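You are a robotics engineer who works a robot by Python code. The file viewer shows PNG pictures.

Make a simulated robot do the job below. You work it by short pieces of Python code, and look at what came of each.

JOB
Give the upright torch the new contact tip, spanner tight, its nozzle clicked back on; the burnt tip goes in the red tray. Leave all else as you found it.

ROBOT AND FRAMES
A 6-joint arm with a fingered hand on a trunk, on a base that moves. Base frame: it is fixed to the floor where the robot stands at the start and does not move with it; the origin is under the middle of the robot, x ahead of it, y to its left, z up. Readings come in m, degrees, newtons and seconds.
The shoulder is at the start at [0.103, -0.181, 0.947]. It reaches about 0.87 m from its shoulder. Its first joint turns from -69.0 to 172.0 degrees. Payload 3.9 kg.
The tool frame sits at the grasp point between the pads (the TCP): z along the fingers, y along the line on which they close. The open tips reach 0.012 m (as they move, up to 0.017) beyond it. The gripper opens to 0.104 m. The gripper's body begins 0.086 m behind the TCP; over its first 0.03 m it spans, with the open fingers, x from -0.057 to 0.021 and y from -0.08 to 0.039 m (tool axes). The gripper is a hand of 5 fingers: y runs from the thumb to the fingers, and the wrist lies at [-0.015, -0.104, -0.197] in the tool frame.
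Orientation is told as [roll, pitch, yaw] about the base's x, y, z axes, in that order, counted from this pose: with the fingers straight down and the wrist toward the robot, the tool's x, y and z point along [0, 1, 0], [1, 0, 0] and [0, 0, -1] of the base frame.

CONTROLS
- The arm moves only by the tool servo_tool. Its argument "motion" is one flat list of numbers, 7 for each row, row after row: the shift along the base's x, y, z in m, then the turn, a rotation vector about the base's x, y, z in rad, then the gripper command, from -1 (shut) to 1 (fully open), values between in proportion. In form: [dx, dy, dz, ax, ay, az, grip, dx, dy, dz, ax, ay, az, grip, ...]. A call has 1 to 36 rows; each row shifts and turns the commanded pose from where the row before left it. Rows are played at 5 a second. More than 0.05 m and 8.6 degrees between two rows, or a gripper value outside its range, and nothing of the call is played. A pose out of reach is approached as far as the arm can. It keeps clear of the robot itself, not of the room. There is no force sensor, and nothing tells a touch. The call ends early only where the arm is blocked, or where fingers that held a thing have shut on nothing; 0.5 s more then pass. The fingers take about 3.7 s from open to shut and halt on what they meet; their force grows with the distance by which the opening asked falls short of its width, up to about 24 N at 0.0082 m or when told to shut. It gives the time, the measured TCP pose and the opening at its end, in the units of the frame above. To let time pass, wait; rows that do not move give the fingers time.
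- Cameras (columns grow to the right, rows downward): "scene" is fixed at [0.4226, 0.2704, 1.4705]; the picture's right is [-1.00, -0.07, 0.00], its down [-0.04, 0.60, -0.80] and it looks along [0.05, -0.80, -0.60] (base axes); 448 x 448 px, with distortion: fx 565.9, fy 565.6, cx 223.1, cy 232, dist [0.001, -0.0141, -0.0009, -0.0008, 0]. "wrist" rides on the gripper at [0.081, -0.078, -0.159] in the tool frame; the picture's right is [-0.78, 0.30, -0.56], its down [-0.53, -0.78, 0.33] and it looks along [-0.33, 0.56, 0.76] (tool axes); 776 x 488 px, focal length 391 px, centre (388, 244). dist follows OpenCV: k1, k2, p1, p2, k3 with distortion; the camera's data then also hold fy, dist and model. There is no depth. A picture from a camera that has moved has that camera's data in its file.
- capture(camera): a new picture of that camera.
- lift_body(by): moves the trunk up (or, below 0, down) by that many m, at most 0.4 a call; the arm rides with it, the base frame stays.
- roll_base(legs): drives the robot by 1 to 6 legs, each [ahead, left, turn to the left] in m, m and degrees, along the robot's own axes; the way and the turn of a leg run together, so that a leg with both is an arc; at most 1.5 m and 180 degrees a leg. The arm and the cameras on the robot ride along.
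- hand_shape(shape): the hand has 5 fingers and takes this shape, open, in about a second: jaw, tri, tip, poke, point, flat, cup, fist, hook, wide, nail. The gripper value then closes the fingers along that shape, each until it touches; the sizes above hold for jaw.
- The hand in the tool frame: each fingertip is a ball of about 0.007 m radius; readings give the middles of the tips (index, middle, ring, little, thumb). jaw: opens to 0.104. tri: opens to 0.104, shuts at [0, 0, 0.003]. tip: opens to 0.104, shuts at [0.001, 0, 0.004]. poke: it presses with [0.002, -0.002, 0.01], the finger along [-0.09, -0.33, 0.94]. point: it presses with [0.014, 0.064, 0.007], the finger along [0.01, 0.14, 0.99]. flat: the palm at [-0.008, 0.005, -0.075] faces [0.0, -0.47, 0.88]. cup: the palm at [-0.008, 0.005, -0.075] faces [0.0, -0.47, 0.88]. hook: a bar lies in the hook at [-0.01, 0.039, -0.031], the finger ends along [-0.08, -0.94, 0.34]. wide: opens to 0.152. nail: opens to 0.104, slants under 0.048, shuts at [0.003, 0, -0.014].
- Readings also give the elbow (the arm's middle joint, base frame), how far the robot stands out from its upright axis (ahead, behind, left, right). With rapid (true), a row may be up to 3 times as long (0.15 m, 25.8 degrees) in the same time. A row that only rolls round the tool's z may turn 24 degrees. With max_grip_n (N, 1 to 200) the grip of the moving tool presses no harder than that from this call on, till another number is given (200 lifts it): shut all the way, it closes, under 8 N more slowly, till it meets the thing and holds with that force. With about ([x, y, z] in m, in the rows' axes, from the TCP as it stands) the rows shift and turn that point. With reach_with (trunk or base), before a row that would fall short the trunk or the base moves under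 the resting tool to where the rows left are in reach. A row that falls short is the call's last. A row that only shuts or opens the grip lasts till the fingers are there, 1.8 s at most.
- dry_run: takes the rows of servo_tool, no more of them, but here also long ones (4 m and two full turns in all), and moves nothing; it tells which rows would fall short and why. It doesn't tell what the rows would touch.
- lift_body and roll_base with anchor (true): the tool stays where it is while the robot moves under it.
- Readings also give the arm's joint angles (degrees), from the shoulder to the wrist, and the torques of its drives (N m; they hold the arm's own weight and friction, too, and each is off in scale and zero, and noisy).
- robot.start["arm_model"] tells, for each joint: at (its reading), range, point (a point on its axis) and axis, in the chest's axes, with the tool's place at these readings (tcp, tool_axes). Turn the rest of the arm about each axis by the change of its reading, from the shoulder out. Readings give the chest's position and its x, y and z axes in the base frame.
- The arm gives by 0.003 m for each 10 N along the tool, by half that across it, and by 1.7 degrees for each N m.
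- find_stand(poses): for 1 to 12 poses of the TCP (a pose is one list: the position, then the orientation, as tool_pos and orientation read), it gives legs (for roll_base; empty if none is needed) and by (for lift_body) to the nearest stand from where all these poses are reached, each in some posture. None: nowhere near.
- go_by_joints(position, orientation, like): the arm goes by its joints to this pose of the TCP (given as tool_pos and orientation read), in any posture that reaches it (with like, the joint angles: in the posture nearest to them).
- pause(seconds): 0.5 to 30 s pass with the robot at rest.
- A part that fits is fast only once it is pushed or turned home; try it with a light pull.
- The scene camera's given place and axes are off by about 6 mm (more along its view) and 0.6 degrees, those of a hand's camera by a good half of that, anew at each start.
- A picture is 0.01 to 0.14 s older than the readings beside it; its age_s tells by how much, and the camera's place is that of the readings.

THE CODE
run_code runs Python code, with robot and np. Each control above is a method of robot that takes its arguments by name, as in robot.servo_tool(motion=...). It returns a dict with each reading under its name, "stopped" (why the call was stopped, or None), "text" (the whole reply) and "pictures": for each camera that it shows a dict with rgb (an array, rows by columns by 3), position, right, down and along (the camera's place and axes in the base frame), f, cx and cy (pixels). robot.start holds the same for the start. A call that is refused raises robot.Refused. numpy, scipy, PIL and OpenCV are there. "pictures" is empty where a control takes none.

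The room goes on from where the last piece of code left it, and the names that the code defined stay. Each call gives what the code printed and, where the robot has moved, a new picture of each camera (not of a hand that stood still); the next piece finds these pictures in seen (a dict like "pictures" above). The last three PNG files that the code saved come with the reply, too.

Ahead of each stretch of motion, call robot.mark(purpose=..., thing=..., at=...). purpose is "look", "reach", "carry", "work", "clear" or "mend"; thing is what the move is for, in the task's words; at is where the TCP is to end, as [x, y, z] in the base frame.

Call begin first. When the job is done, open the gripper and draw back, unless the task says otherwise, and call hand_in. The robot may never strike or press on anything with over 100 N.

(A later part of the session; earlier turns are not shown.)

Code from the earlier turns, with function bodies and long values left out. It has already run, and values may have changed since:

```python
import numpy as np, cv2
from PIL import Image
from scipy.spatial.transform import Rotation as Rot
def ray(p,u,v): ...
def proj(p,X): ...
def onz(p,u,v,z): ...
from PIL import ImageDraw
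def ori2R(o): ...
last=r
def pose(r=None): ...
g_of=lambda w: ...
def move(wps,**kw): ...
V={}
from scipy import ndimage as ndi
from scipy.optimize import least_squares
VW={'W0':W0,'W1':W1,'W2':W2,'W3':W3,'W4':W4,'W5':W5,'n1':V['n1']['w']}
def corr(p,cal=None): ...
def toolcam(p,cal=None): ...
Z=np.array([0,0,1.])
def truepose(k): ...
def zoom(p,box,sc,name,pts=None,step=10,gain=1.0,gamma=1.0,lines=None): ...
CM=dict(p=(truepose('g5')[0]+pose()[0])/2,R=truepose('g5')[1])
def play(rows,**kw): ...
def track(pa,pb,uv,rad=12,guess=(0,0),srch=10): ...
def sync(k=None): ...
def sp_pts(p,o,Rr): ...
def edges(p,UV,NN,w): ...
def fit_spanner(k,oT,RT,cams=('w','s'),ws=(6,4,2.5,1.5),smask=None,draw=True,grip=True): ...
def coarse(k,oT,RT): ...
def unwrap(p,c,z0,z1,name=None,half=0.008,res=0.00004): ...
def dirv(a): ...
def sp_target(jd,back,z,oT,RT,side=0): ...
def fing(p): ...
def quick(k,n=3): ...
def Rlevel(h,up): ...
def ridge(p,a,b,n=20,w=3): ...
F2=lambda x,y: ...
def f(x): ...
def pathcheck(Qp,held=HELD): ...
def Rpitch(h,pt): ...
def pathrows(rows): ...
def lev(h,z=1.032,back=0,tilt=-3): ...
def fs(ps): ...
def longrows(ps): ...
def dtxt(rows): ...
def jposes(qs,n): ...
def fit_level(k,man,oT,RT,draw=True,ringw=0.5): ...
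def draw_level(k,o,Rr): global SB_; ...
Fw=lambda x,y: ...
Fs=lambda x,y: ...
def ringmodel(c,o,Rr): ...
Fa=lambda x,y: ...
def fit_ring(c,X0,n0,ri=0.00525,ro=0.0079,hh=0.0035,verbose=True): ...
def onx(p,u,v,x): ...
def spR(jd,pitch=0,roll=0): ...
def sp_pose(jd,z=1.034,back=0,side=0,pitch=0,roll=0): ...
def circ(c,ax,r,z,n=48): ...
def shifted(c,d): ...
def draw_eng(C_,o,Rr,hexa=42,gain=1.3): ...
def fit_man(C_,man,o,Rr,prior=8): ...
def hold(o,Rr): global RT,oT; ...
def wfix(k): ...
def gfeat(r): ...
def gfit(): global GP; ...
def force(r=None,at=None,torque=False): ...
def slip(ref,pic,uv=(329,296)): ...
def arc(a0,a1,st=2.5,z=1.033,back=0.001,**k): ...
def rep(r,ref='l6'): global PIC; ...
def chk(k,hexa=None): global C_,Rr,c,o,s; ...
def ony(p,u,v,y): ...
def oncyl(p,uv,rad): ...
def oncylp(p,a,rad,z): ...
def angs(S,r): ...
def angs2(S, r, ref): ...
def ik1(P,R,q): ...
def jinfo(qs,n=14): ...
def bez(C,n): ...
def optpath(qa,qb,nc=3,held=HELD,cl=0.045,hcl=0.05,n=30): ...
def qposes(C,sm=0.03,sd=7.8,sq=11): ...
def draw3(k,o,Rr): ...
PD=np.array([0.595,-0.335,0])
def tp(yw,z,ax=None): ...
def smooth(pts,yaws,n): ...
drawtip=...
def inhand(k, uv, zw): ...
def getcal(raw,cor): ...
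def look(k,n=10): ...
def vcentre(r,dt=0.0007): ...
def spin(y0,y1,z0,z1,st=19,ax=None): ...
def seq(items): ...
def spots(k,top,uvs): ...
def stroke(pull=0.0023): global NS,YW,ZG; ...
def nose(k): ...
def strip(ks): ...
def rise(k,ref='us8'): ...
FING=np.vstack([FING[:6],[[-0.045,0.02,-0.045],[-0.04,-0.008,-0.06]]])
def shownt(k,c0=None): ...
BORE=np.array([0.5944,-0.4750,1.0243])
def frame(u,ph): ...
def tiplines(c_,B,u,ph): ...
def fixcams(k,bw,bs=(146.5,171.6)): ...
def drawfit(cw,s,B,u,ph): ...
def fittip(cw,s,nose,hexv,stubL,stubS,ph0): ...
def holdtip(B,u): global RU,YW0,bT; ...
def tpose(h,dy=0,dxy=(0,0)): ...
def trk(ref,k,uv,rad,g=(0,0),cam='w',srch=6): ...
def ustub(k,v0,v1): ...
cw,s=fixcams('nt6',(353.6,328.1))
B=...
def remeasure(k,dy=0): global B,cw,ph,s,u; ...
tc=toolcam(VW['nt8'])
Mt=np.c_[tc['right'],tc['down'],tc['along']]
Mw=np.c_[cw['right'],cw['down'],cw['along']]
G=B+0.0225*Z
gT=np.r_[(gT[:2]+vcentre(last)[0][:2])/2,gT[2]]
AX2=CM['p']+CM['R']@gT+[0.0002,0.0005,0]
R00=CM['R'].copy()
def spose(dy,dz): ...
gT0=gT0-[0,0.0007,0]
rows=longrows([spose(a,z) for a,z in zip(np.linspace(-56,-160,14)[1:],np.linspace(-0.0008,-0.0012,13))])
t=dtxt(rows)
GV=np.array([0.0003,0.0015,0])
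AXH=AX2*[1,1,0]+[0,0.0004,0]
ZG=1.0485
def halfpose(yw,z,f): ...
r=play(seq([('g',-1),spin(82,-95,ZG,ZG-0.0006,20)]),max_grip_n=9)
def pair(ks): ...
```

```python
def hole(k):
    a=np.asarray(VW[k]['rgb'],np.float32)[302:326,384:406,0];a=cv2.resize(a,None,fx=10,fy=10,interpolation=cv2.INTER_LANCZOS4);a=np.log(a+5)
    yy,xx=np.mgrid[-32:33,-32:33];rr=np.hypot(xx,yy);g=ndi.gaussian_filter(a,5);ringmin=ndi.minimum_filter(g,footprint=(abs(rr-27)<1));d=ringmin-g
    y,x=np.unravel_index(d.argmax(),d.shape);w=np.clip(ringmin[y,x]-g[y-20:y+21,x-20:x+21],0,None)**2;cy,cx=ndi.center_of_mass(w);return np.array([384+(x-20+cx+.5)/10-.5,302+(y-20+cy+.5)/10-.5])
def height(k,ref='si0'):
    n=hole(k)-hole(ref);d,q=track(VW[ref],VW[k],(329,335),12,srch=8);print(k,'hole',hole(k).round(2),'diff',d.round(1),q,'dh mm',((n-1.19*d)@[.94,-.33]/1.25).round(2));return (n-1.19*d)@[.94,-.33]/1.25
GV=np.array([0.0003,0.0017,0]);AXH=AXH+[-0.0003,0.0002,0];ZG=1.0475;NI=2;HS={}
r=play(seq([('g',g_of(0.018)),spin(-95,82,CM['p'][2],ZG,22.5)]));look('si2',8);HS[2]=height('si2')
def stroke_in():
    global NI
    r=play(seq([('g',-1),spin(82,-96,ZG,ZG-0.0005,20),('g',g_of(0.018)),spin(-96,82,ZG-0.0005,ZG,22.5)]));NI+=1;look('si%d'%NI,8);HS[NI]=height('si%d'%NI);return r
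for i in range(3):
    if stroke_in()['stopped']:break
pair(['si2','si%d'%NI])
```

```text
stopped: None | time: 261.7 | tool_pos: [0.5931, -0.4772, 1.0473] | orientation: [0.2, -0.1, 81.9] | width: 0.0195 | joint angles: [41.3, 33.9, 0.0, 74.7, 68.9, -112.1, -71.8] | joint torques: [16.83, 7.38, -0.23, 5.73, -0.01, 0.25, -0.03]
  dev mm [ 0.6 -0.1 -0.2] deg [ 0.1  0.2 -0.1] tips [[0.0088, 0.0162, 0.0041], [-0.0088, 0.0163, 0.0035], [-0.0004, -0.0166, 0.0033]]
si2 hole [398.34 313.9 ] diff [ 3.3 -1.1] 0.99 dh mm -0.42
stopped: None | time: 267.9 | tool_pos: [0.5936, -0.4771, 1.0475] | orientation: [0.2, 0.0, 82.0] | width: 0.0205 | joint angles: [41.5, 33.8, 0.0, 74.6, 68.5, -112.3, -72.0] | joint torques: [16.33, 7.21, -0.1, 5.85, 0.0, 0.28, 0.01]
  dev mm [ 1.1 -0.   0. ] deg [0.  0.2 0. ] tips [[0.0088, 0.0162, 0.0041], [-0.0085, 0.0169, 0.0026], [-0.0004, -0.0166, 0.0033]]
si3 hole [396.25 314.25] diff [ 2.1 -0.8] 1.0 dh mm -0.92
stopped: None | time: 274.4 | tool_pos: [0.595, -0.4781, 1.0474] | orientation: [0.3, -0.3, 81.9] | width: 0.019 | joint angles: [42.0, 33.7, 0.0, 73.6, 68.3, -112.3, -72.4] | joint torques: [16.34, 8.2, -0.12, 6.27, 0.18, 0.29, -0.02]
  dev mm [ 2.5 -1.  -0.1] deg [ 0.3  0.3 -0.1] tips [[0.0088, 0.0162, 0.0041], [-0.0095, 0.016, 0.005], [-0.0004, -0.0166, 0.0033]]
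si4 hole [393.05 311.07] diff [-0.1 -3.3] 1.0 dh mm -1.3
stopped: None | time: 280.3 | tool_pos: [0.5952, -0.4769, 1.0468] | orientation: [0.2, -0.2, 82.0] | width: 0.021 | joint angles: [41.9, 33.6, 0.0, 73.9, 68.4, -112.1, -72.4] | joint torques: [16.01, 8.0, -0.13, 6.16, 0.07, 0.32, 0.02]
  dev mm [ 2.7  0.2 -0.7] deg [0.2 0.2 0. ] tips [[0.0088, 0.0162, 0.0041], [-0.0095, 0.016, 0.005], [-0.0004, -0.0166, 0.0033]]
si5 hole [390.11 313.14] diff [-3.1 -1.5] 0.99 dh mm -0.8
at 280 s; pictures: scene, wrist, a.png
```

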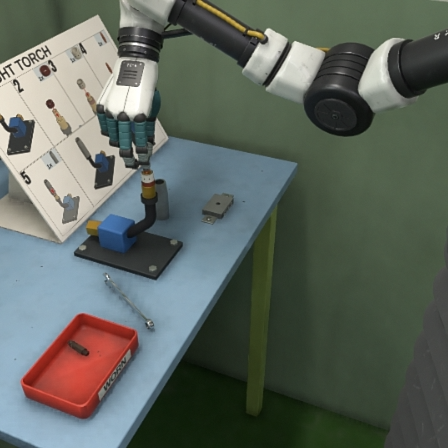

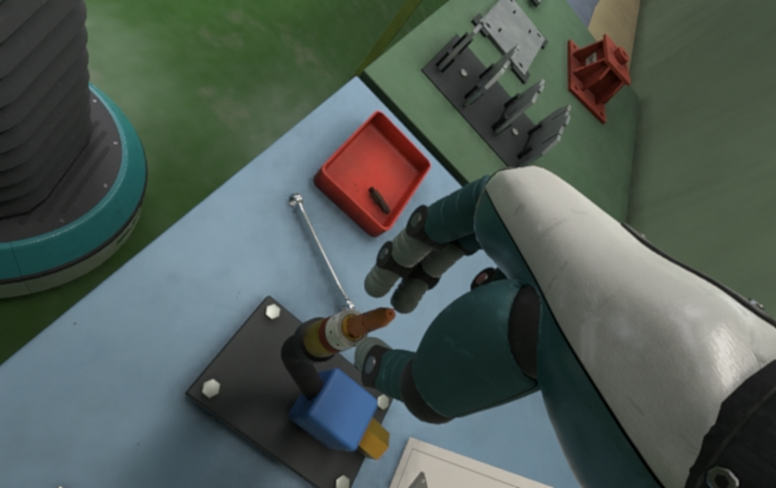

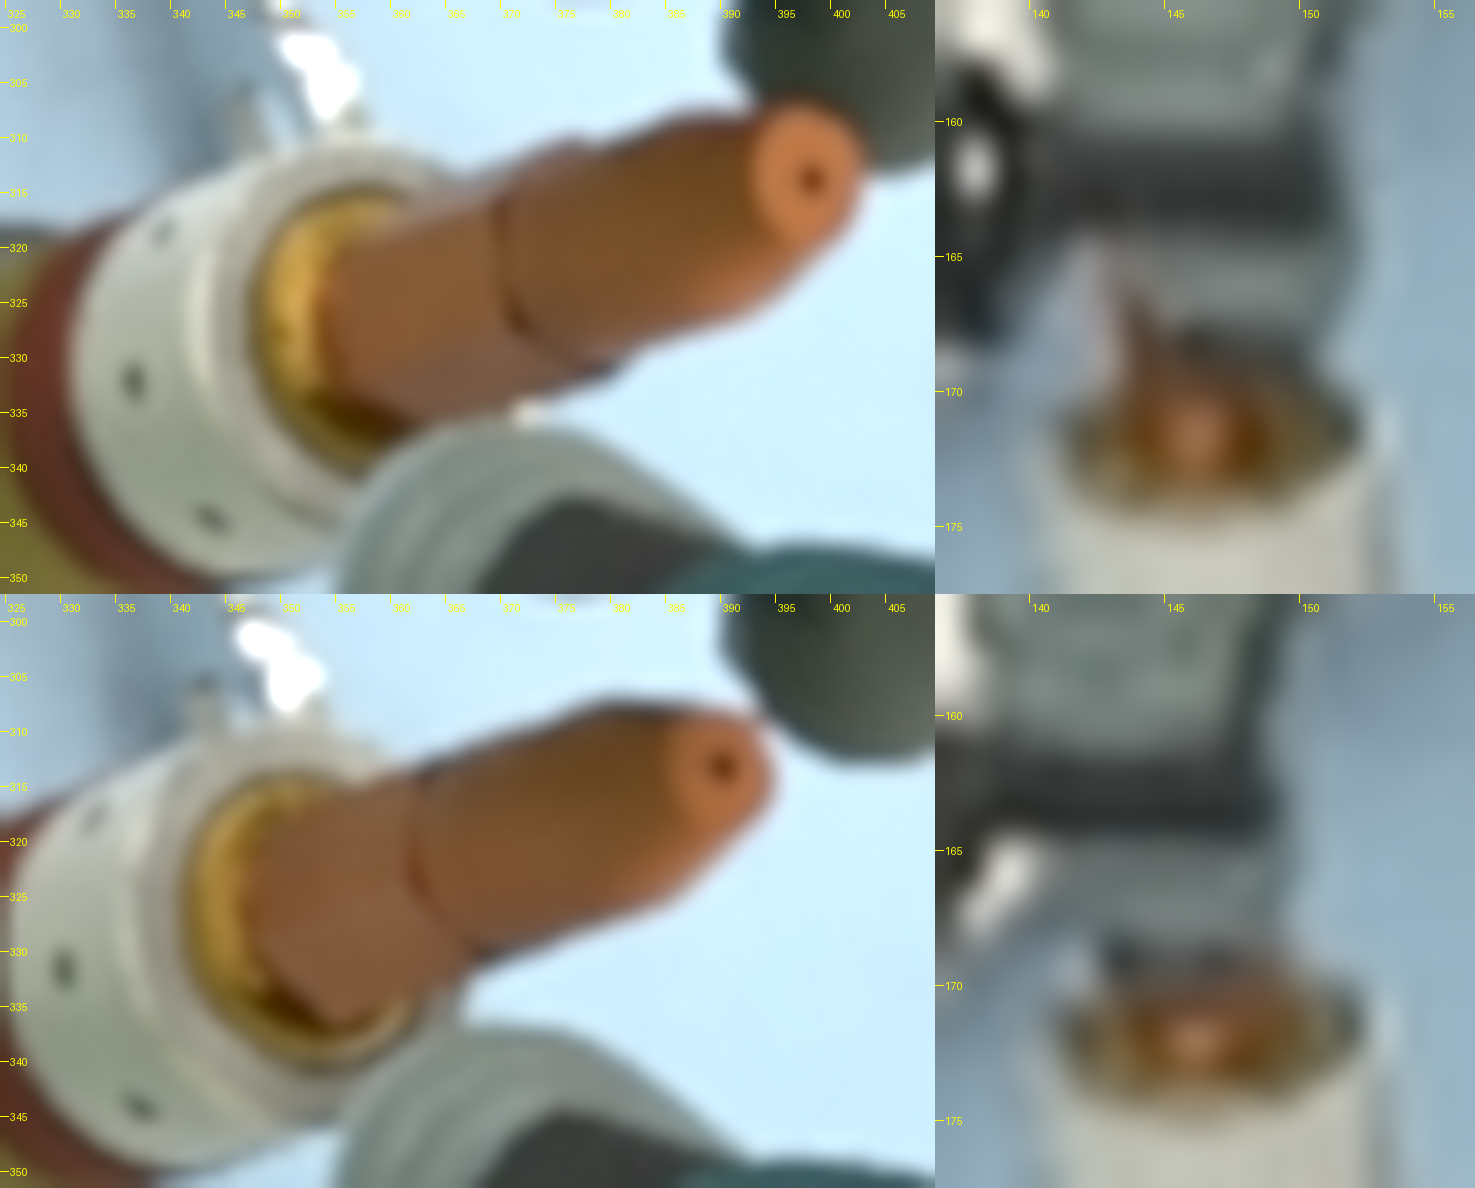

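```python
c0=corr(VW['si0']);f5=[((272,312),0.8655,9),((210,388),0.8655,10),((296,200),0.862,9),((378,115),0.882,10),((316,180),0.882,10),((597,80),0.87,22),((440,60),0.86,16),((95,92),0.25,14),((409,440),0.853,8),((326,334),None,12)]
F0=[]
for uv,z,rad in f5:
    t,q=track(VW['si5'],VW['si0'],uv,rad,srch=8);uv=np.array(uv)+t
    if z is None:o_,d=ray(c0,*uv);X=o_+d*((BORE-[0,0,.012]-o_)@d-0.005)
    else:X=onz(c0,*uv,z)
    F0.append((proj(c0,X),X,rad))
def relcam(k):
    T=[track(VW['si0'],VW[k],uv,rad,srch=12) for uv,X,rad in F0];U=np.array([f[0]+t[0] for f,t in zip(F0,T)]);X=np.array([f[1] for f in F0]);w=np.array([t[1]>0.85 for t in T])*1.0;w[-1]*=3
    mk=lambda x:corr(c0,np.r_[x,np.zeros(6)])
    s_=least_squares(lambda x:((proj(mk(x),X)-U)*w[:,None]).ravel(),np.zeros(6),x_scale=.001,loss='soft_l1',f_scale=.2);return dict(mk(s_.x),rgb=VW[k]['rgb']),np.abs(s_.fun).mean()
N0=onz(c0,*hole('si0'),1.0597)
def height(k):
    c_,e=relcam(k);o_,d=ray(c_,*hole(k));t=((N0-o_)[:2]@d[:2])/(d[:2]@d[:2]);N=o_+t*d
    tc=toolcam(VW[k]);Mt=np.c_[tc['right'],tc['down'],tc['along']];Mw=np.c_[c_['right'],c_['down'],c_['along']];G=np.r_[N0[:2],1.0435];g=tc['position']+Mt@np.linalg.solve(Mw,G-c_['position'])
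    print(k,'res',e.round(2),'dh mm',((N-N0)*1000).round(2),'axis in tool mm',(g*1000).round(1));return (N-N0)[2]*1000,g
for k in('si0','si2','si3','si4','si5'):h,g=height(k)
```

```text
si0 res 0.0 dh mm [-0.01  0.02  0.05] axis in tool mm [-0.5  1.8  5.6]
si2 res 0.09 dh mm [ 0.07 -0.1  -0.29] axis in tool mm [-1.8  2.9  4.8]
si3 res 0.06 dh mm [-0.08  0.12 -0.86] axis in tool mm [-1.2  2.3  4.7]
si4 res 0.1 dh mm [-0.08  0.1  -1.42] axis in tool mm [0.8 2.9 4.3]
si5 res 0.09 dh mm [-0.13  0.18 -1.65] axis in tool mm [1.8 1.2 4.2]
at 280 s; pictures: none, as the robot has not moved
```

```python
def stroke_in():
    global NI,AXH,g,ZG
    AXH=AXH+0.5*(CM['R']@(g-[0.0003,0.0025,0]))*[1,1,0];z0=ZG;ZG-=0.0003
    r=play(seq([('g',-1),spin(82,-96,z0,z0-0.0005,20),('g',g_of(0.018)),spin(-96,82,z0-0.0005,ZG,22.5)]));NI+=1;look('si%d'%NI,8);HS[NI],g=height('si%d'%NI);return r
for i in range(4):
    if stroke_in()['stopped']:break
pair(['si%d'%(NI-1),'si%d'%NI])
```

```text
stopped: None | time: 286.2 | tool_pos: [0.5944, -0.4797, 1.0452] | orientation: [0.1, -0.1, 82.0] | width: 0.0199 | joint angles: [41.8, 33.7, 0.0, 73.7, 68.3, -112.0, -72.7] | joint torques: [16.82, 7.2, -0.25, 5.75, 0.14, 0.17, -0.04]
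  dev mm [ 2.7 -2.1 -2. ] deg [0.1 0.1 0. ] tips [[0.0088, 0.0162, 0.0041], [-0.0095, 0.016, 0.005], [-0.0004, -0.0166, 0.0033]]
si6 res 0.1 dh mm [-0.03  0.04 -2.05] axis in tool mm [1.  2.9 3.4]
stopped: None | time: 292.3 | tool_pos: [0.5936, -0.4779, 1.0459] | orientation: [0.2, -0.1, 82.0] | width: 0.0169 | joint angles: [41.6, 33.7, 0.0, 74.1, 68.2, -112.0, -72.5] | joint torques: [16.86, 7.62, -0.05, 6.03, 0.13, 0.17, -0.02]
  dev mm [ 2.2 -0.6 -1. ] deg [0.1 0.2 0. ] tips [[0.0088, 0.0162, 0.0041], [-0.0095, 0.016, 0.005], [-0.0004, -0.0166, 0.0033]]
si7 res 0.11 dh mm [ 0.   -0.   -2.31] axis in tool mm [0.1 3.3 3. ]
stopped: None | time: 298.1 | tool_pos: [0.5978, -0.4762, 1.0448] | orientation: [0.0, -0.2, 82.0] | width: 0.0181 | joint angles: [41.7, 33.5, 0.0, 73.7, 68.2, -111.7, -72.8] | joint torques: [15.94, 8.31, -0.03, 6.18, 0.15, 0.14, 0.0]
  dev mm [ 6.3  0.8 -1.8] deg [ 0.2 -0.   0. ] tips [[0.0077, 0.0161, 0.004], [-0.0079, 0.0156, 0.0038], [-0.0004, -0.0166, 0.0033]]
si8 res 0.11 dh mm [-0.15  0.2  -2.63] axis in tool mm [3.4 0.5 0.9]
Traceback (most recent call last):
  File "code155", line 7, in <module>
    if stroke_in()['stopped']:break
       ~~~~~~~~~^^
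  File "code155", line 5, in stroke_in
    r=play(seq([('g',-1),spin(82,-96,z0,z0-0.0005,20),('g',g_of(0.018)),spin(-96,82,z0-0.0005,ZG,22.5)]));NI+=1;look('si%d'%NI,8);HS[NI],g=height('si%d'%NI);return r
  File "code45", line 6, in play
    r=_play(rows,**kw)
  File "code21", line 40, in play
    r=robot.servo_tool(motion=rows[i:i+36].ravel().tolist(),**kw);GR=float(rows[i:i+36][-1,6]);LOG.append((rows[i:i+36],r))
Refused: row 2 steps farther than a row can; nothing moved
at 298 s; pictures: scene, wrist
```

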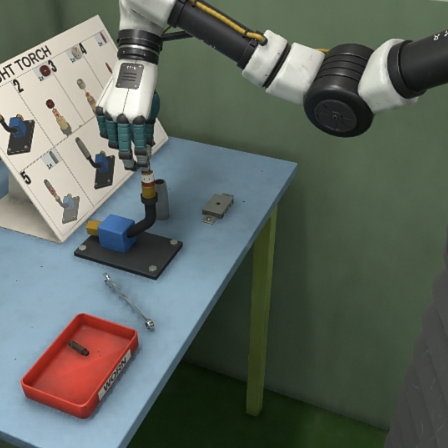

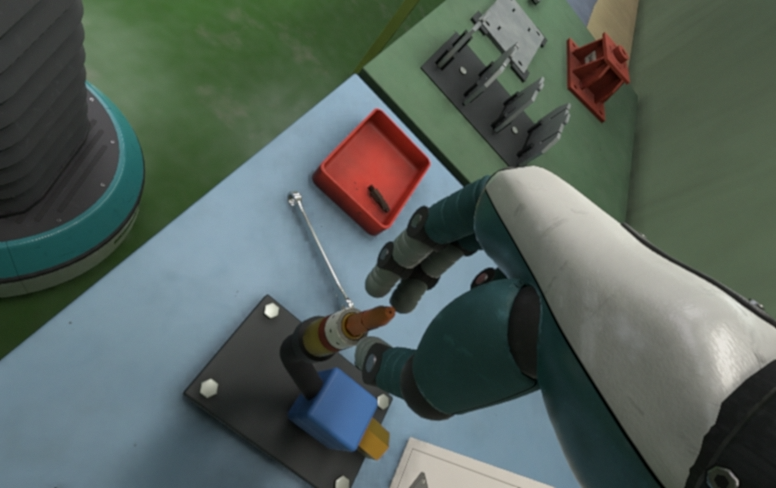

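```python
AXH=N0*[1,1,0];ZG=1.0465
def stroke_in(end=82):
    global NI,g,ZG
    CM['p']=AXH+[0,0,1.0435]-CM['R']@(g-[0,0.0008,0]);z0=ZG;ZG-=0.0003;e=tp(82,z0,AXH)[0]-CM['p'];print('corr mm',(e*1000).round(1))
    pre=[[tp(82,z0,AXH)]] if np.linalg.norm(e)>0.0009 else []
    r=play(seq(pre+[('g',-1),spin(82,-96,z0,z0-0.0004,18),('g',g_of(0.018)),spin(-96,end,z0-0.0004,ZG,22.5)]),max_grip_n=12);NI+=1;look('si%d'%NI,8);HS[NI],g=height('si%d'%NI);return r
for i in range(2):
    if stroke_in()['stopped']:break
pair(['si%d'%(NI-1),'si%d'%NI])
```

```text
corr mm [-3.4 -1.5  2.1]
stopped: None | time: 303.8 | tool_pos: [0.5929, -0.4771, 1.0474] | orientation: [0.1, -0.1, 82.0] | width: 0.0187 | joint angles: [41.1, 34.1, 0.0, 74.9, 69.0, -112.0, -72.0] | joint torques: [15.74, 8.62, -0.16, 6.12, -0.03, 0.11, 0.01]
  dev mm [-0.1  0.   1.2] deg [0.1 0.1 0. ] tips [[0.0092, 0.0162, 0.0037], [-0.0094, 0.0151, 0.0043], [-0.0004, -0.0166, 0.0033]]
si9 res 0.06 dh mm [-0.04  0.05 -3.12] axis in tool mm [-0.2  2.6  3.4]
corr mm [ 0.6  0.  -0.7]
stopped: None | time: 309.8 | tool_pos: [0.5926, -0.4778, 1.0445] | orientation: [0.1, -0.2, 81.8] | width: 0.0183 | joint angles: [41.3, 34.0, 0.0, 74.1, 68.8, -111.8, -72.4] | joint torques: [16.46, 7.66, -0.08, 5.64, -0.01, 0.21, 0.01]
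  dev mm [-0.4 -0.7 -1.4] deg [ 0.2  0.1 -0.2] tips [[0.0092, 0.0162, 0.0037], [-0.0094, 0.0151, 0.0043], [-0.0004, -0.0166, 0.0033]]
si10 res 0.1 dh mm [ 0.02 -0.02 -3.39] axis in tool mm [-0.3  3.3  1.4]
at 310 s; pictures: scene, wrist, a.png
```

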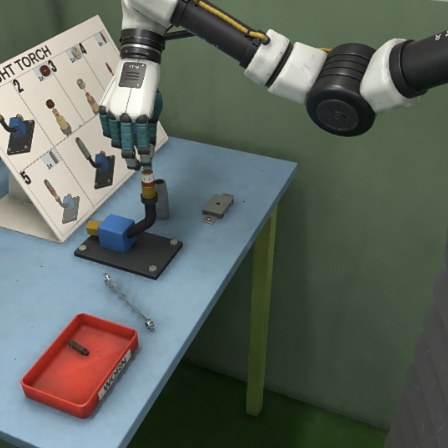

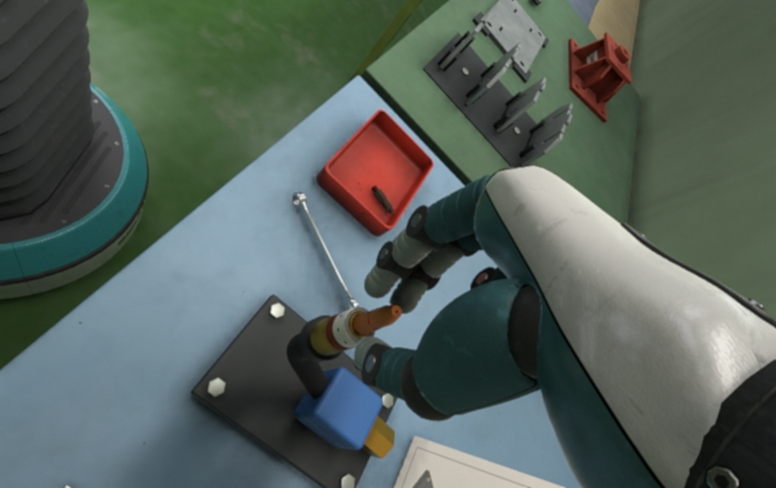

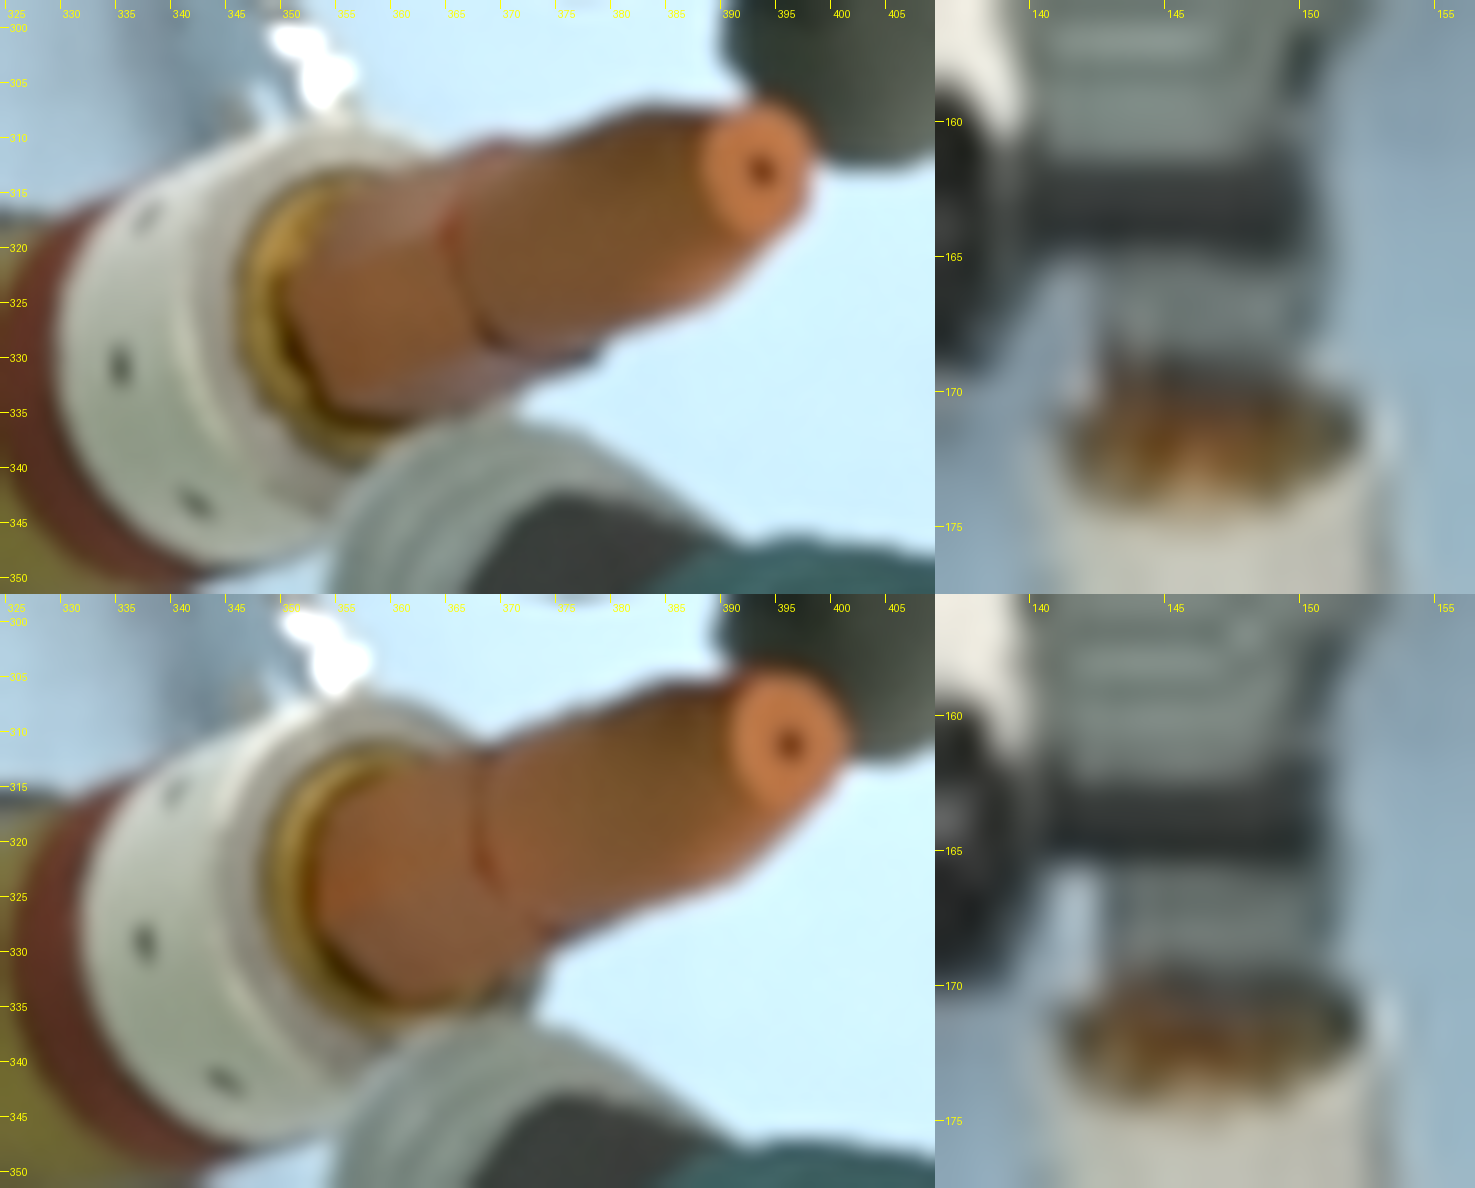

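```python
for i in range(2):
    if stroke_in()['stopped'] or HS[NI-1]-HS[NI]<0.15:break
def hexstrip(ks):
    ims=[]
    for k in ks:
        c_,_=relcam(k);im,a,zz,ang=unwrap(c_,np.r_[N0[:2],1.03],1.004,1.045,half=0.009,res=0.00005);im=np.clip(im*1.9/255,0,1)**0.9*255;I=Image.fromarray(im.astype(np.uint8));d=ImageDraw.Draw(I);d.text((5,5),k+' view %.0f'%ang,fill='yellow')
        for t in range(-60,61,10):x=(0.00577*np.sin(np.radians(t))+0.009)/0.00005;d.line([x,800,x,820],fill='yellow');d.text((x-8,788 if t%20==0 else 900),'%d'%(ang+t),fill='yellow')
        ims.append(np.array(I))
    Image.fromarray(np.hstack(ims)).save('a.png')
hexstrip(['si%d'%i for i in range(NI-3,NI+1)])
```

```text
corr mm [0.7 0.7 1. ]
stopped: None | time: 316.1 | tool_pos: [0.5941, -0.4764, 1.047] | orientation: [0.0, -0.1, 81.9] | width: 0.02 | joint angles: [41.6, 33.7, 0.0, 74.3, 68.5, -112.0, -72.3] | joint torques: [15.99, 8.04, -0.07, 5.96, 0.08, 0.29, -0.02]
  dev mm [1.1 0.7 1.4] deg [ 0.1 -0.  -0.1] tips [[0.0092, 0.0162, 0.0037], [-0.0084, 0.0168, 0.0037], [-0.0004, -0.0166, 0.0033]]
si11 res 0.08 dh mm [nan nan nan] axis in tool mm [1.7 1.5 3.7]
corr mm [-1.5 -0.8 -1.6]
stopped: None | time: 322.3 | tool_pos: [0.5949, -0.4781, 1.0445] | orientation: [0.1, -0.1, 82.1] | width: 0.0171 | joint angles: [41.4, 34.0, 0.0, 74.2, 68.8, -112.0, -72.6] | joint torques: [15.46, 8.54, -0.18, 5.76, 0.15, 0.19, 0.01]
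  dev mm [ 1.9 -1.  -0.8] deg [0.1 0.1 0.1] tips [[0.0084, 0.0156, 0.0042], [-0.0095, 0.0156, 0.0041], [-0.0004, -0.0166, 0.0033]]
si12 res 0.09 dh mm [-0.04  0.05 -4.23] axis in tool mm [1.  3.1 2.2]
at 322 s; pictures: scene, wrist, a.png
```

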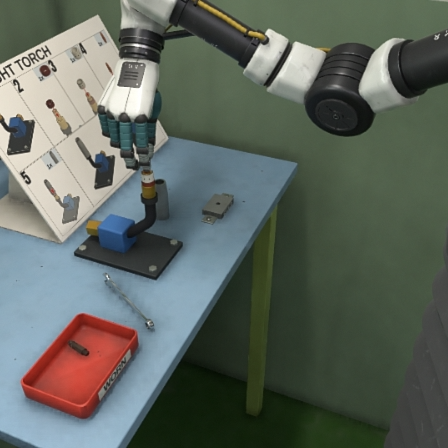

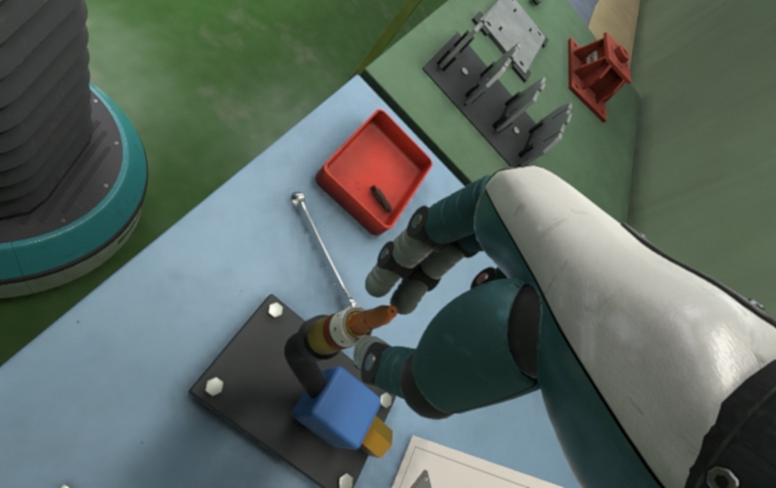

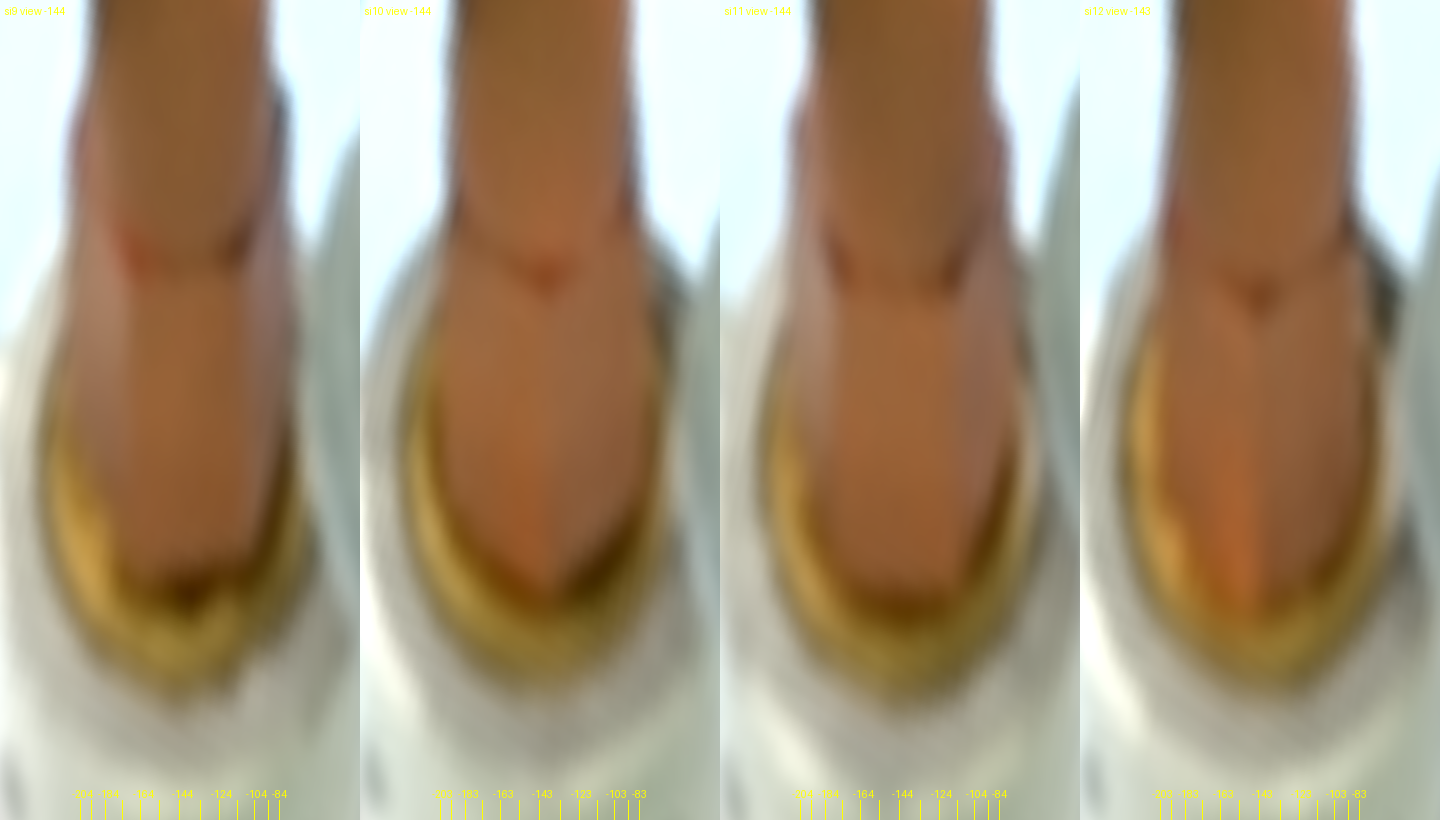

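```python
def hole(k):
    a=np.asarray(VW[k]['rgb'],np.float32)[302:326,382:406];f=lambda x:cv2.resize(np.ascontiguousarray(x),None,fx=10,fy=10,interpolation=cv2.INTER_LANCZOS4);red=ndi.minimum_filter(f(a[...,0]-a[...,2]),41)>8;a=np.log(f(a[...,0])+5)
    yy,xx=np.mgrid[-32:33,-32:33];rr=np.hypot(xx,yy);g=ndi.gaussian_filter(a,5);ringmin=ndi.minimum_filter(g,footprint=(abs(rr-27)<1));d=np.where(red,ringmin-g,-9);d[:22]=d[-22:]=-9;d[:,:22]=d[:,-22:]=-9
    y,x=np.unravel_index(d.argmax(),d.shape);w=np.clip(ringmin[y,x]-g[y-20:y+21,x-20:x+21],0,None)**2;cy,cx=ndi.center_of_mass(w);return np.array([382+(x-20+cx+.5)/10-.5,302+(y-20+cy+.5)/10-.5])
height('si11')
stroke_in();hexstrip(['si%d'%i for i in range(NI-3,NI+1)])
```

```text
si11 res 0.08 dh mm [-0.05  0.06 -3.97] axis in tool mm [1.7 1.5 3.7]
corr mm [-0.7  0.7 -0.4]
stopped: None | time: 328.5 | tool_pos: [0.5918, -0.4789, 1.0452] | orientation: [0.1, 0.0, 82.1] | width: 0.0172 | joint angles: [41.2, 33.9, 0.0, 74.4, 68.5, -111.9, -72.5] | joint torques: [16.75, 7.79, -0.17, 5.63, 0.0, 0.2, 0.0]
  dev mm [-1.2 -1.8  0.2] deg [0.  0.1 0.1] tips [[0.0092, 0.0156, 0.0038], [-0.0095, 0.0156, 0.0041], [-0.0004, -0.0166, 0.0033]]
si13 res 0.11 dh mm [-0.04  0.05 -4.25] axis in tool mm [-0.4  3.2  1.4]
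at 328 s; pictures: scene, wrist, a.png
```

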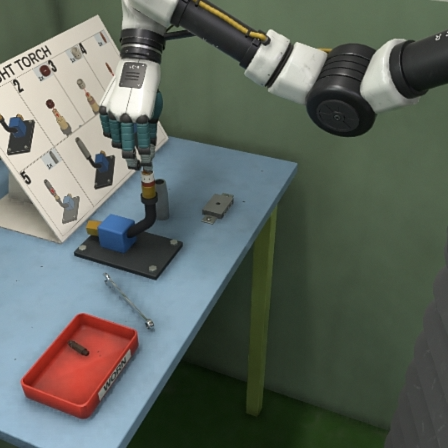

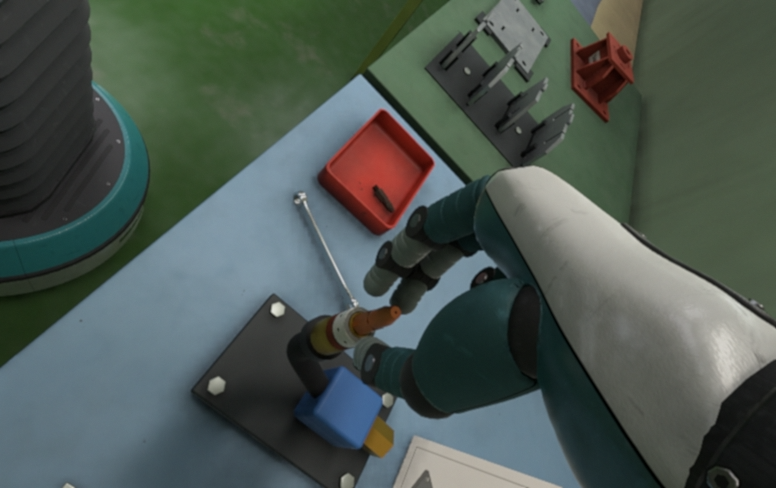

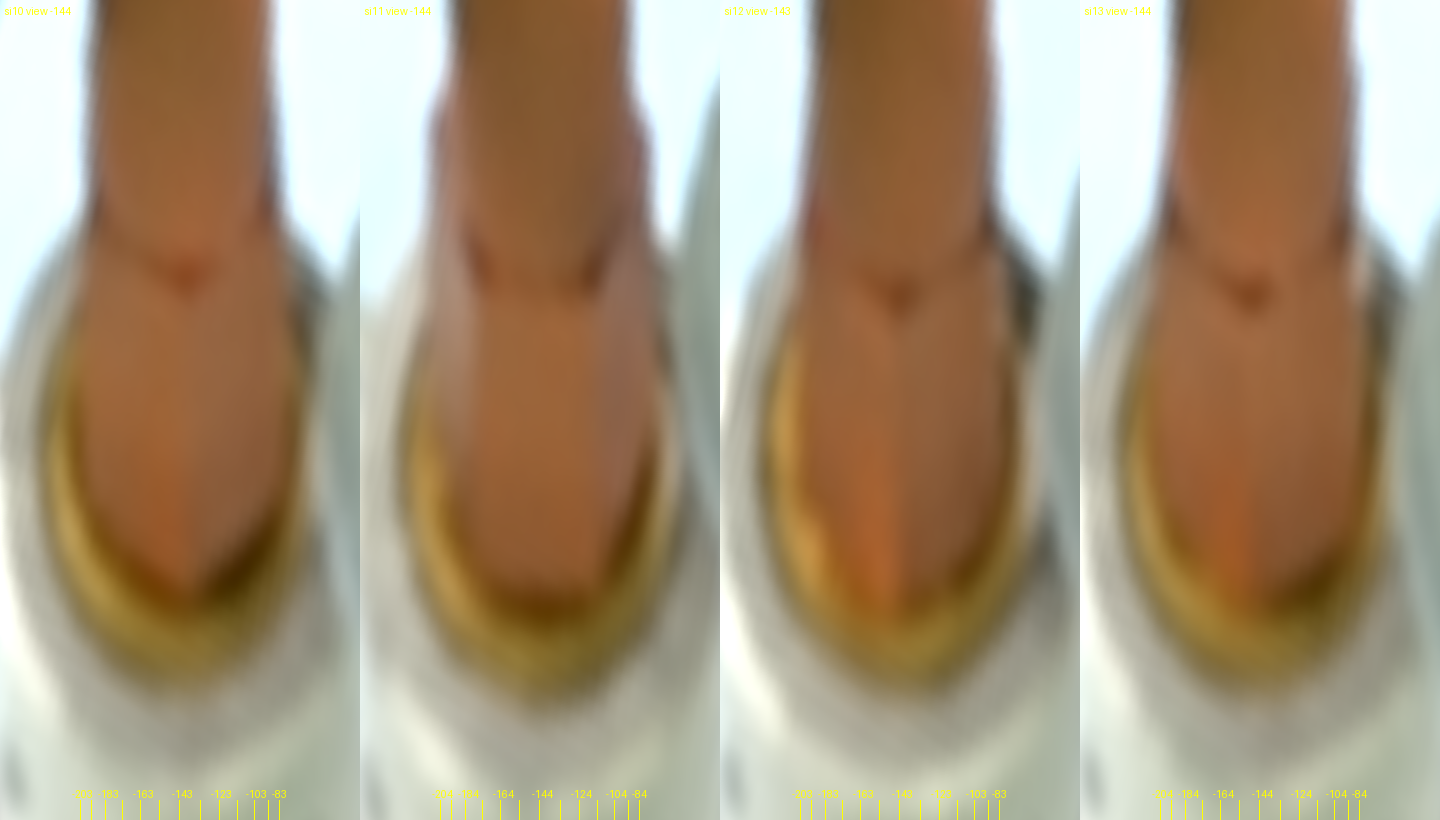

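```python
CM['p']=AXH+[0,0,1.0435]-CM['R']@(g-[0,0.0008,0]);print(CM['p'],truepose('si13')[0],pose()[0]);sync('si13')
Rg=ori2R([0,0,40]);P=CM['p'].copy()
ps=[(P+[0,0,0.008],ori2R([0,0,78])),(P+[0,0,0.02],ori2R([0,0,72])),(P+[0,0.002,0.034],ori2R([0,0,66]))]+smooth([P+[0,0.002,0.034],[0.60,-0.39,1.11],[0.595,-0.335,1.03],PD+[0,0,0.895]],[[0,0,66],[0,0,55],[0,0,42],[0,0,40]],8)
rows=longrows(ps);Qp=pathrows(rows);pc=pathcheck(Qp[2:],FING);print(len(rows),pc);t=dtxt(rows);print(t)
if t.startswith('every') and pc['torch']>0.02:
    robot.mark(purpose='reach',thing='spanner',at=[0.595,-0.335,0.864])
    r=play(rows);cw,s=look('sg1',12)
    zoom(cw,(260,265,440,385),8,'a.png',gain=1.4,step=5);zoom(s,(95,262,170,337),13,'b.png',gain=1.2,step=5)
    zoom(VW['un4'],(30,235,260,295),8,'c.png',gain=1.2,step=10)
```

```text
[ 0.59216455 -0.47772434  1.04492994] [ 0.59317529 -0.47864465  1.04407235] [ 0.5918 -0.4789  1.0452]
13 {'torch': 0.044, 'card': 0.201, 'block': 0.09, 'newtip': 0.254, 'noz': 0.198, 'wall': 0.252, 'table': 0.177, 'held': {'torch': 0.018, 'card': 0.209, 'block': 0.103, 'newtip': 0.249, 'noz': 0.176}, 'minz': 0.893}
every row is in reach
stopped: None | time: 331.7 | tool_pos: [0.5943, -0.3329, 0.8939] | orientation: [0.3, -0.2, 39.7] | width: 0.0172 | joint angles: [16.4, 11.0, 0.0, 92.3, 33.2, -78.6, -36.0] | joint torques: [12.61, 3.18, -0.15, 7.65, -0.41, 0.61, -0.04]
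  dev mm [-0.7  2.1 -1.1] deg [ 0.4  0.  -0.3] tips [[0.0092, 0.0156, 0.0038], [-0.0095, 0.0156, 0.0041], [-0.0004, -0.0166, 0.0033]]
at 332 s; pictures: scene, wrist, a.png, b.png, c.png
```

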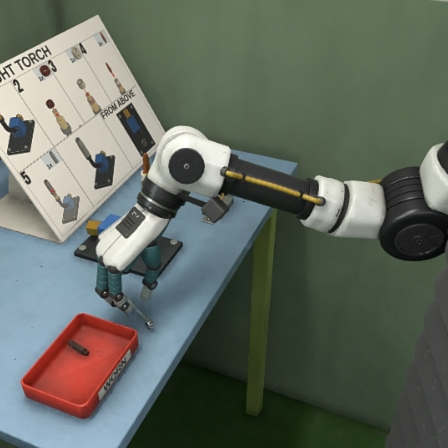

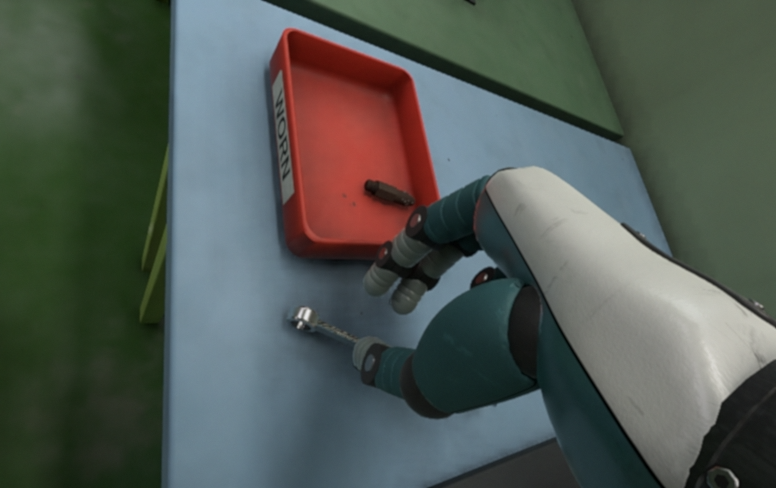

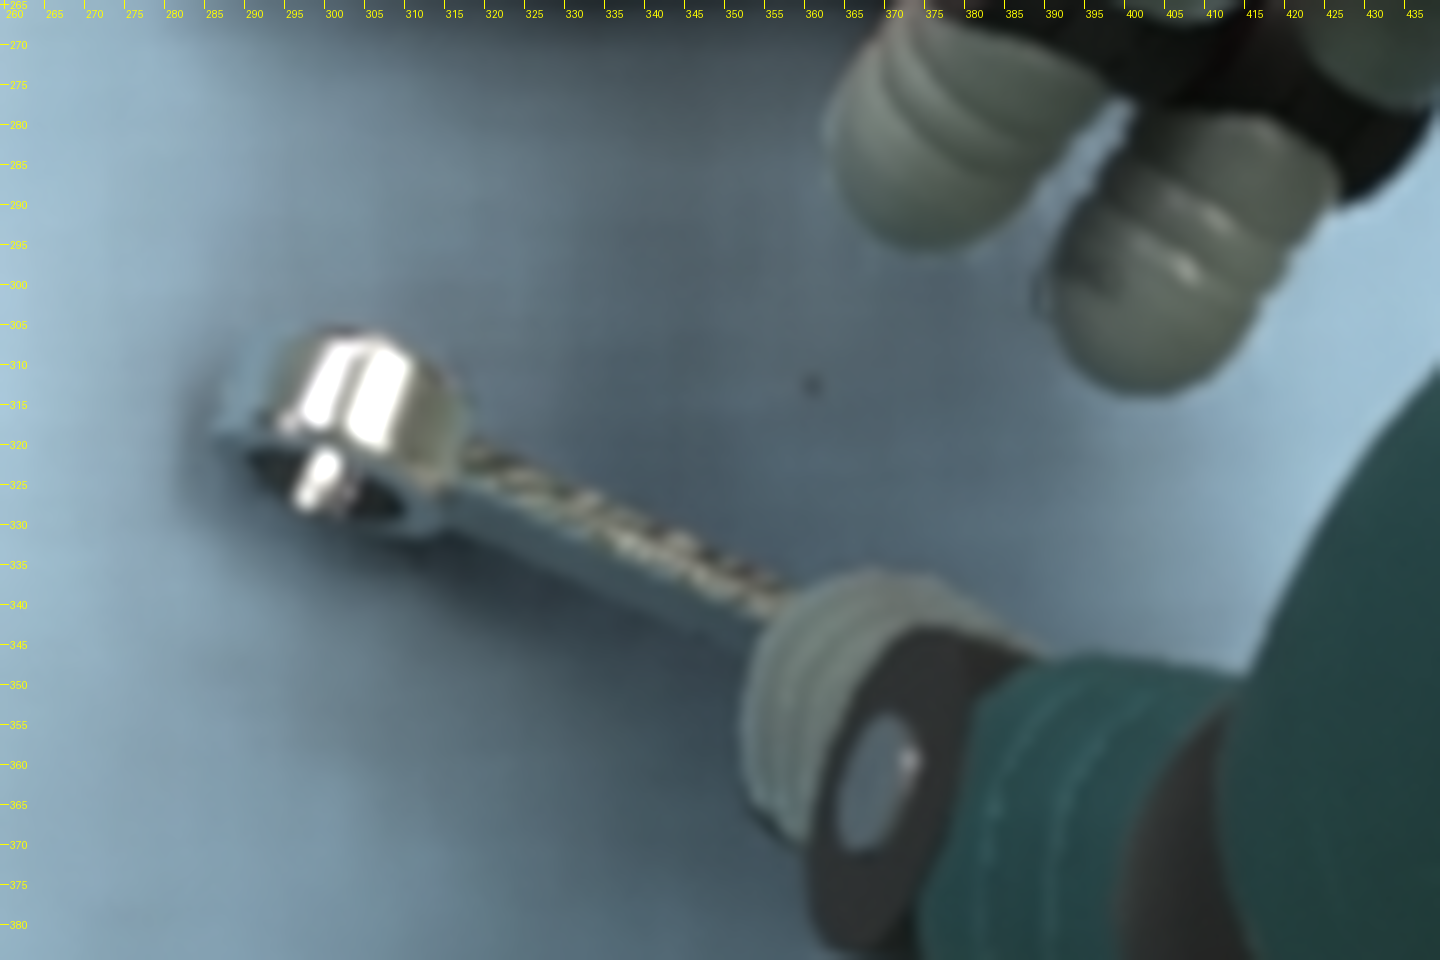

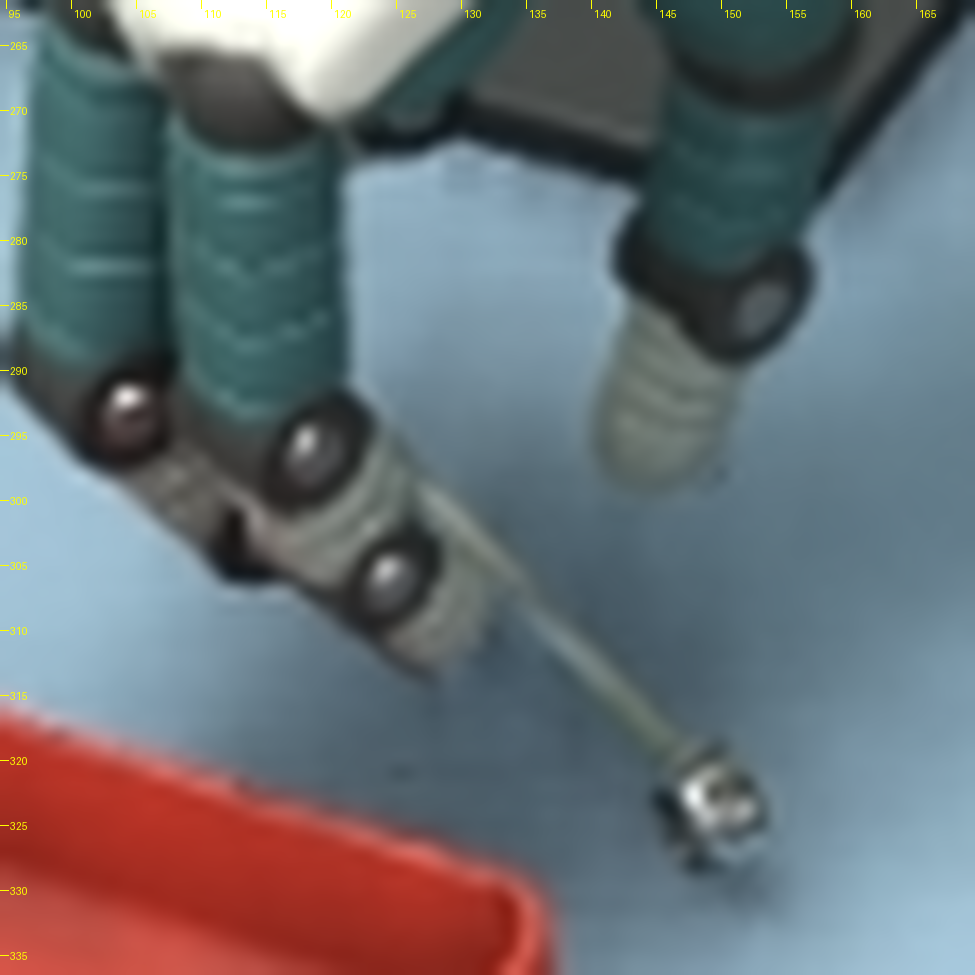

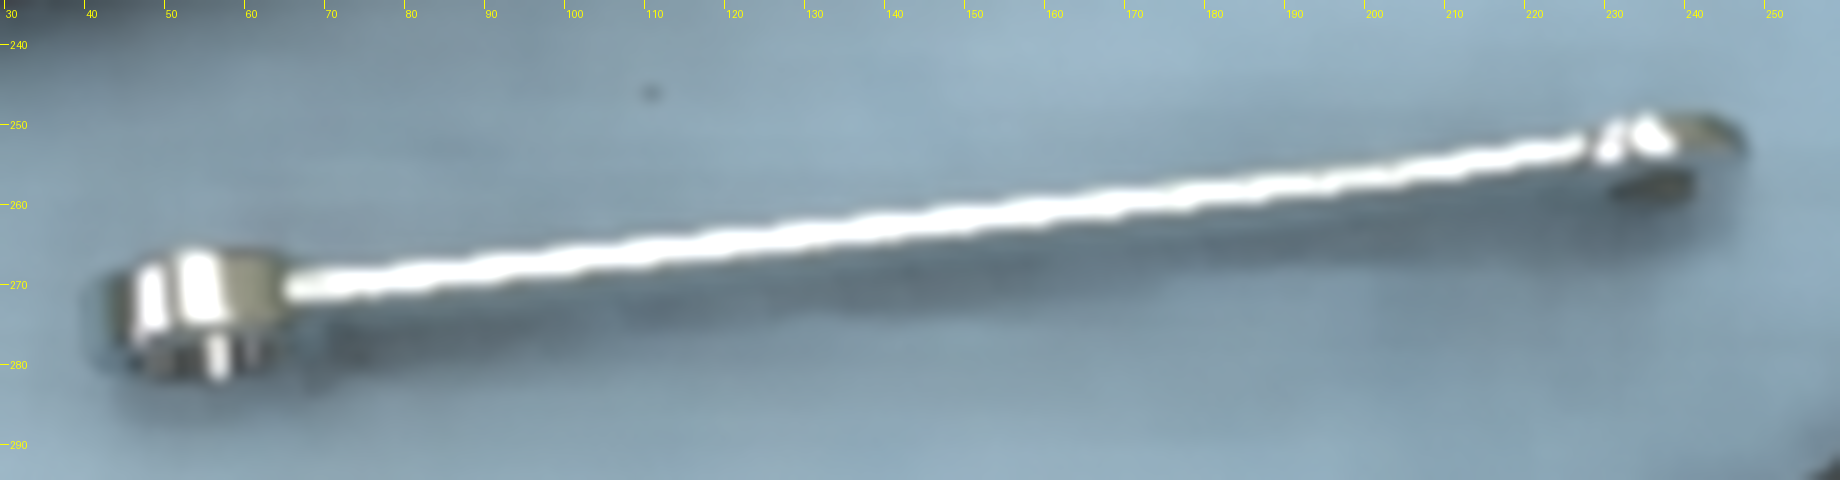

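```python
c4=corr(VW['un4']);a_,b_=onz(c4,70,270.3,0.8657),onz(c4,222,253.3,0.8705);print(a_,b_,np.degrees(np.arctan2(*(a_-b_)[1::-1]))-90)
h1,h2,rg=inhand('sg1',(320,322.8),0.8657),inhand('sg1',(353,339),0.8662),inhand('sg1',(300,325),0.8607)
print([(CM['R'].T@x).round(4) for x in(h1,h2,rg)],np.degrees(np.arctan2(*(h1-h2)[1::-1]))-90)
YG=np.degrees(np.arctan2(*(a_-b_)[1::-1]))-90;Rg=ori2R([0,0,YG]);ex,ey=Rg[:,0],Rg[:,1]
PG=CM['p']+ex*(rg@ex-0.028)+ey*((h1+h2)/2@ey+0.0004);dz=CM['p'][2]-(pose()[0][2]+truepose('sg1')[0][2])/2;print(PG,dz)
PG[2]=0.8638+dz*0.6
r=move([(PG+[0,0,0.012],Rg,g_of(0.015),0.01,3),(PG,Rg,g_of(0.013),0.004,3)]);print(force(r));cw,s=look('sg2',10)
tc=toolcam(VW['sg2']);zoom(cw,(295,265,440,375),9,'a.png',proj(tc,[[x,-0.0004,-0.002] for x in np.arange(-0.02,0.02,0.004)]+[[0.028,-0.004,0.003]]),gain=1.4,step=5);zoom(s,(105,280,165,337),15,'b.png',gain=1.2,step=5)
```

```text
[ 0.5802 -0.3225  0.8657] [ 0.6504 -0.3953  0.8705] 43.95837332399003
[array([ 0.0181, -0.0042,  0.0285]), array([-0.0021, -0.0033,  0.028 ]), array([ 0.0258, -0.0084,  0.0335])] 42.37389270378404
[ 0.59417497 -0.33818042  0.895     ] 0.0011414430726712776
stopped: None | time: 333.1 | tool_pos: [0.5929, -0.337, 0.8634] | orientation: [0.2, 0.3, 43.6] | width: 0.0131 | joint angles: [16.9, 11.4, 0.0, 86.3, 35.8, -75.9, -42.7] | joint torques: [13.06, 3.05, -0.13, 7.49, -0.21, 0.64, -0.05]
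  dev mm [-1.3  1.2 -1.1] deg [-0.1  0.4 -0.4] tips [[0.0092, 0.0136, 0.0041], [-0.0092, 0.0138, 0.0033], [0.0006, -0.0146, 0.0031]]
[-0.6 -0.4  0.6]
at 333 s; pictures: scene, wrist, a.png, b.png
```

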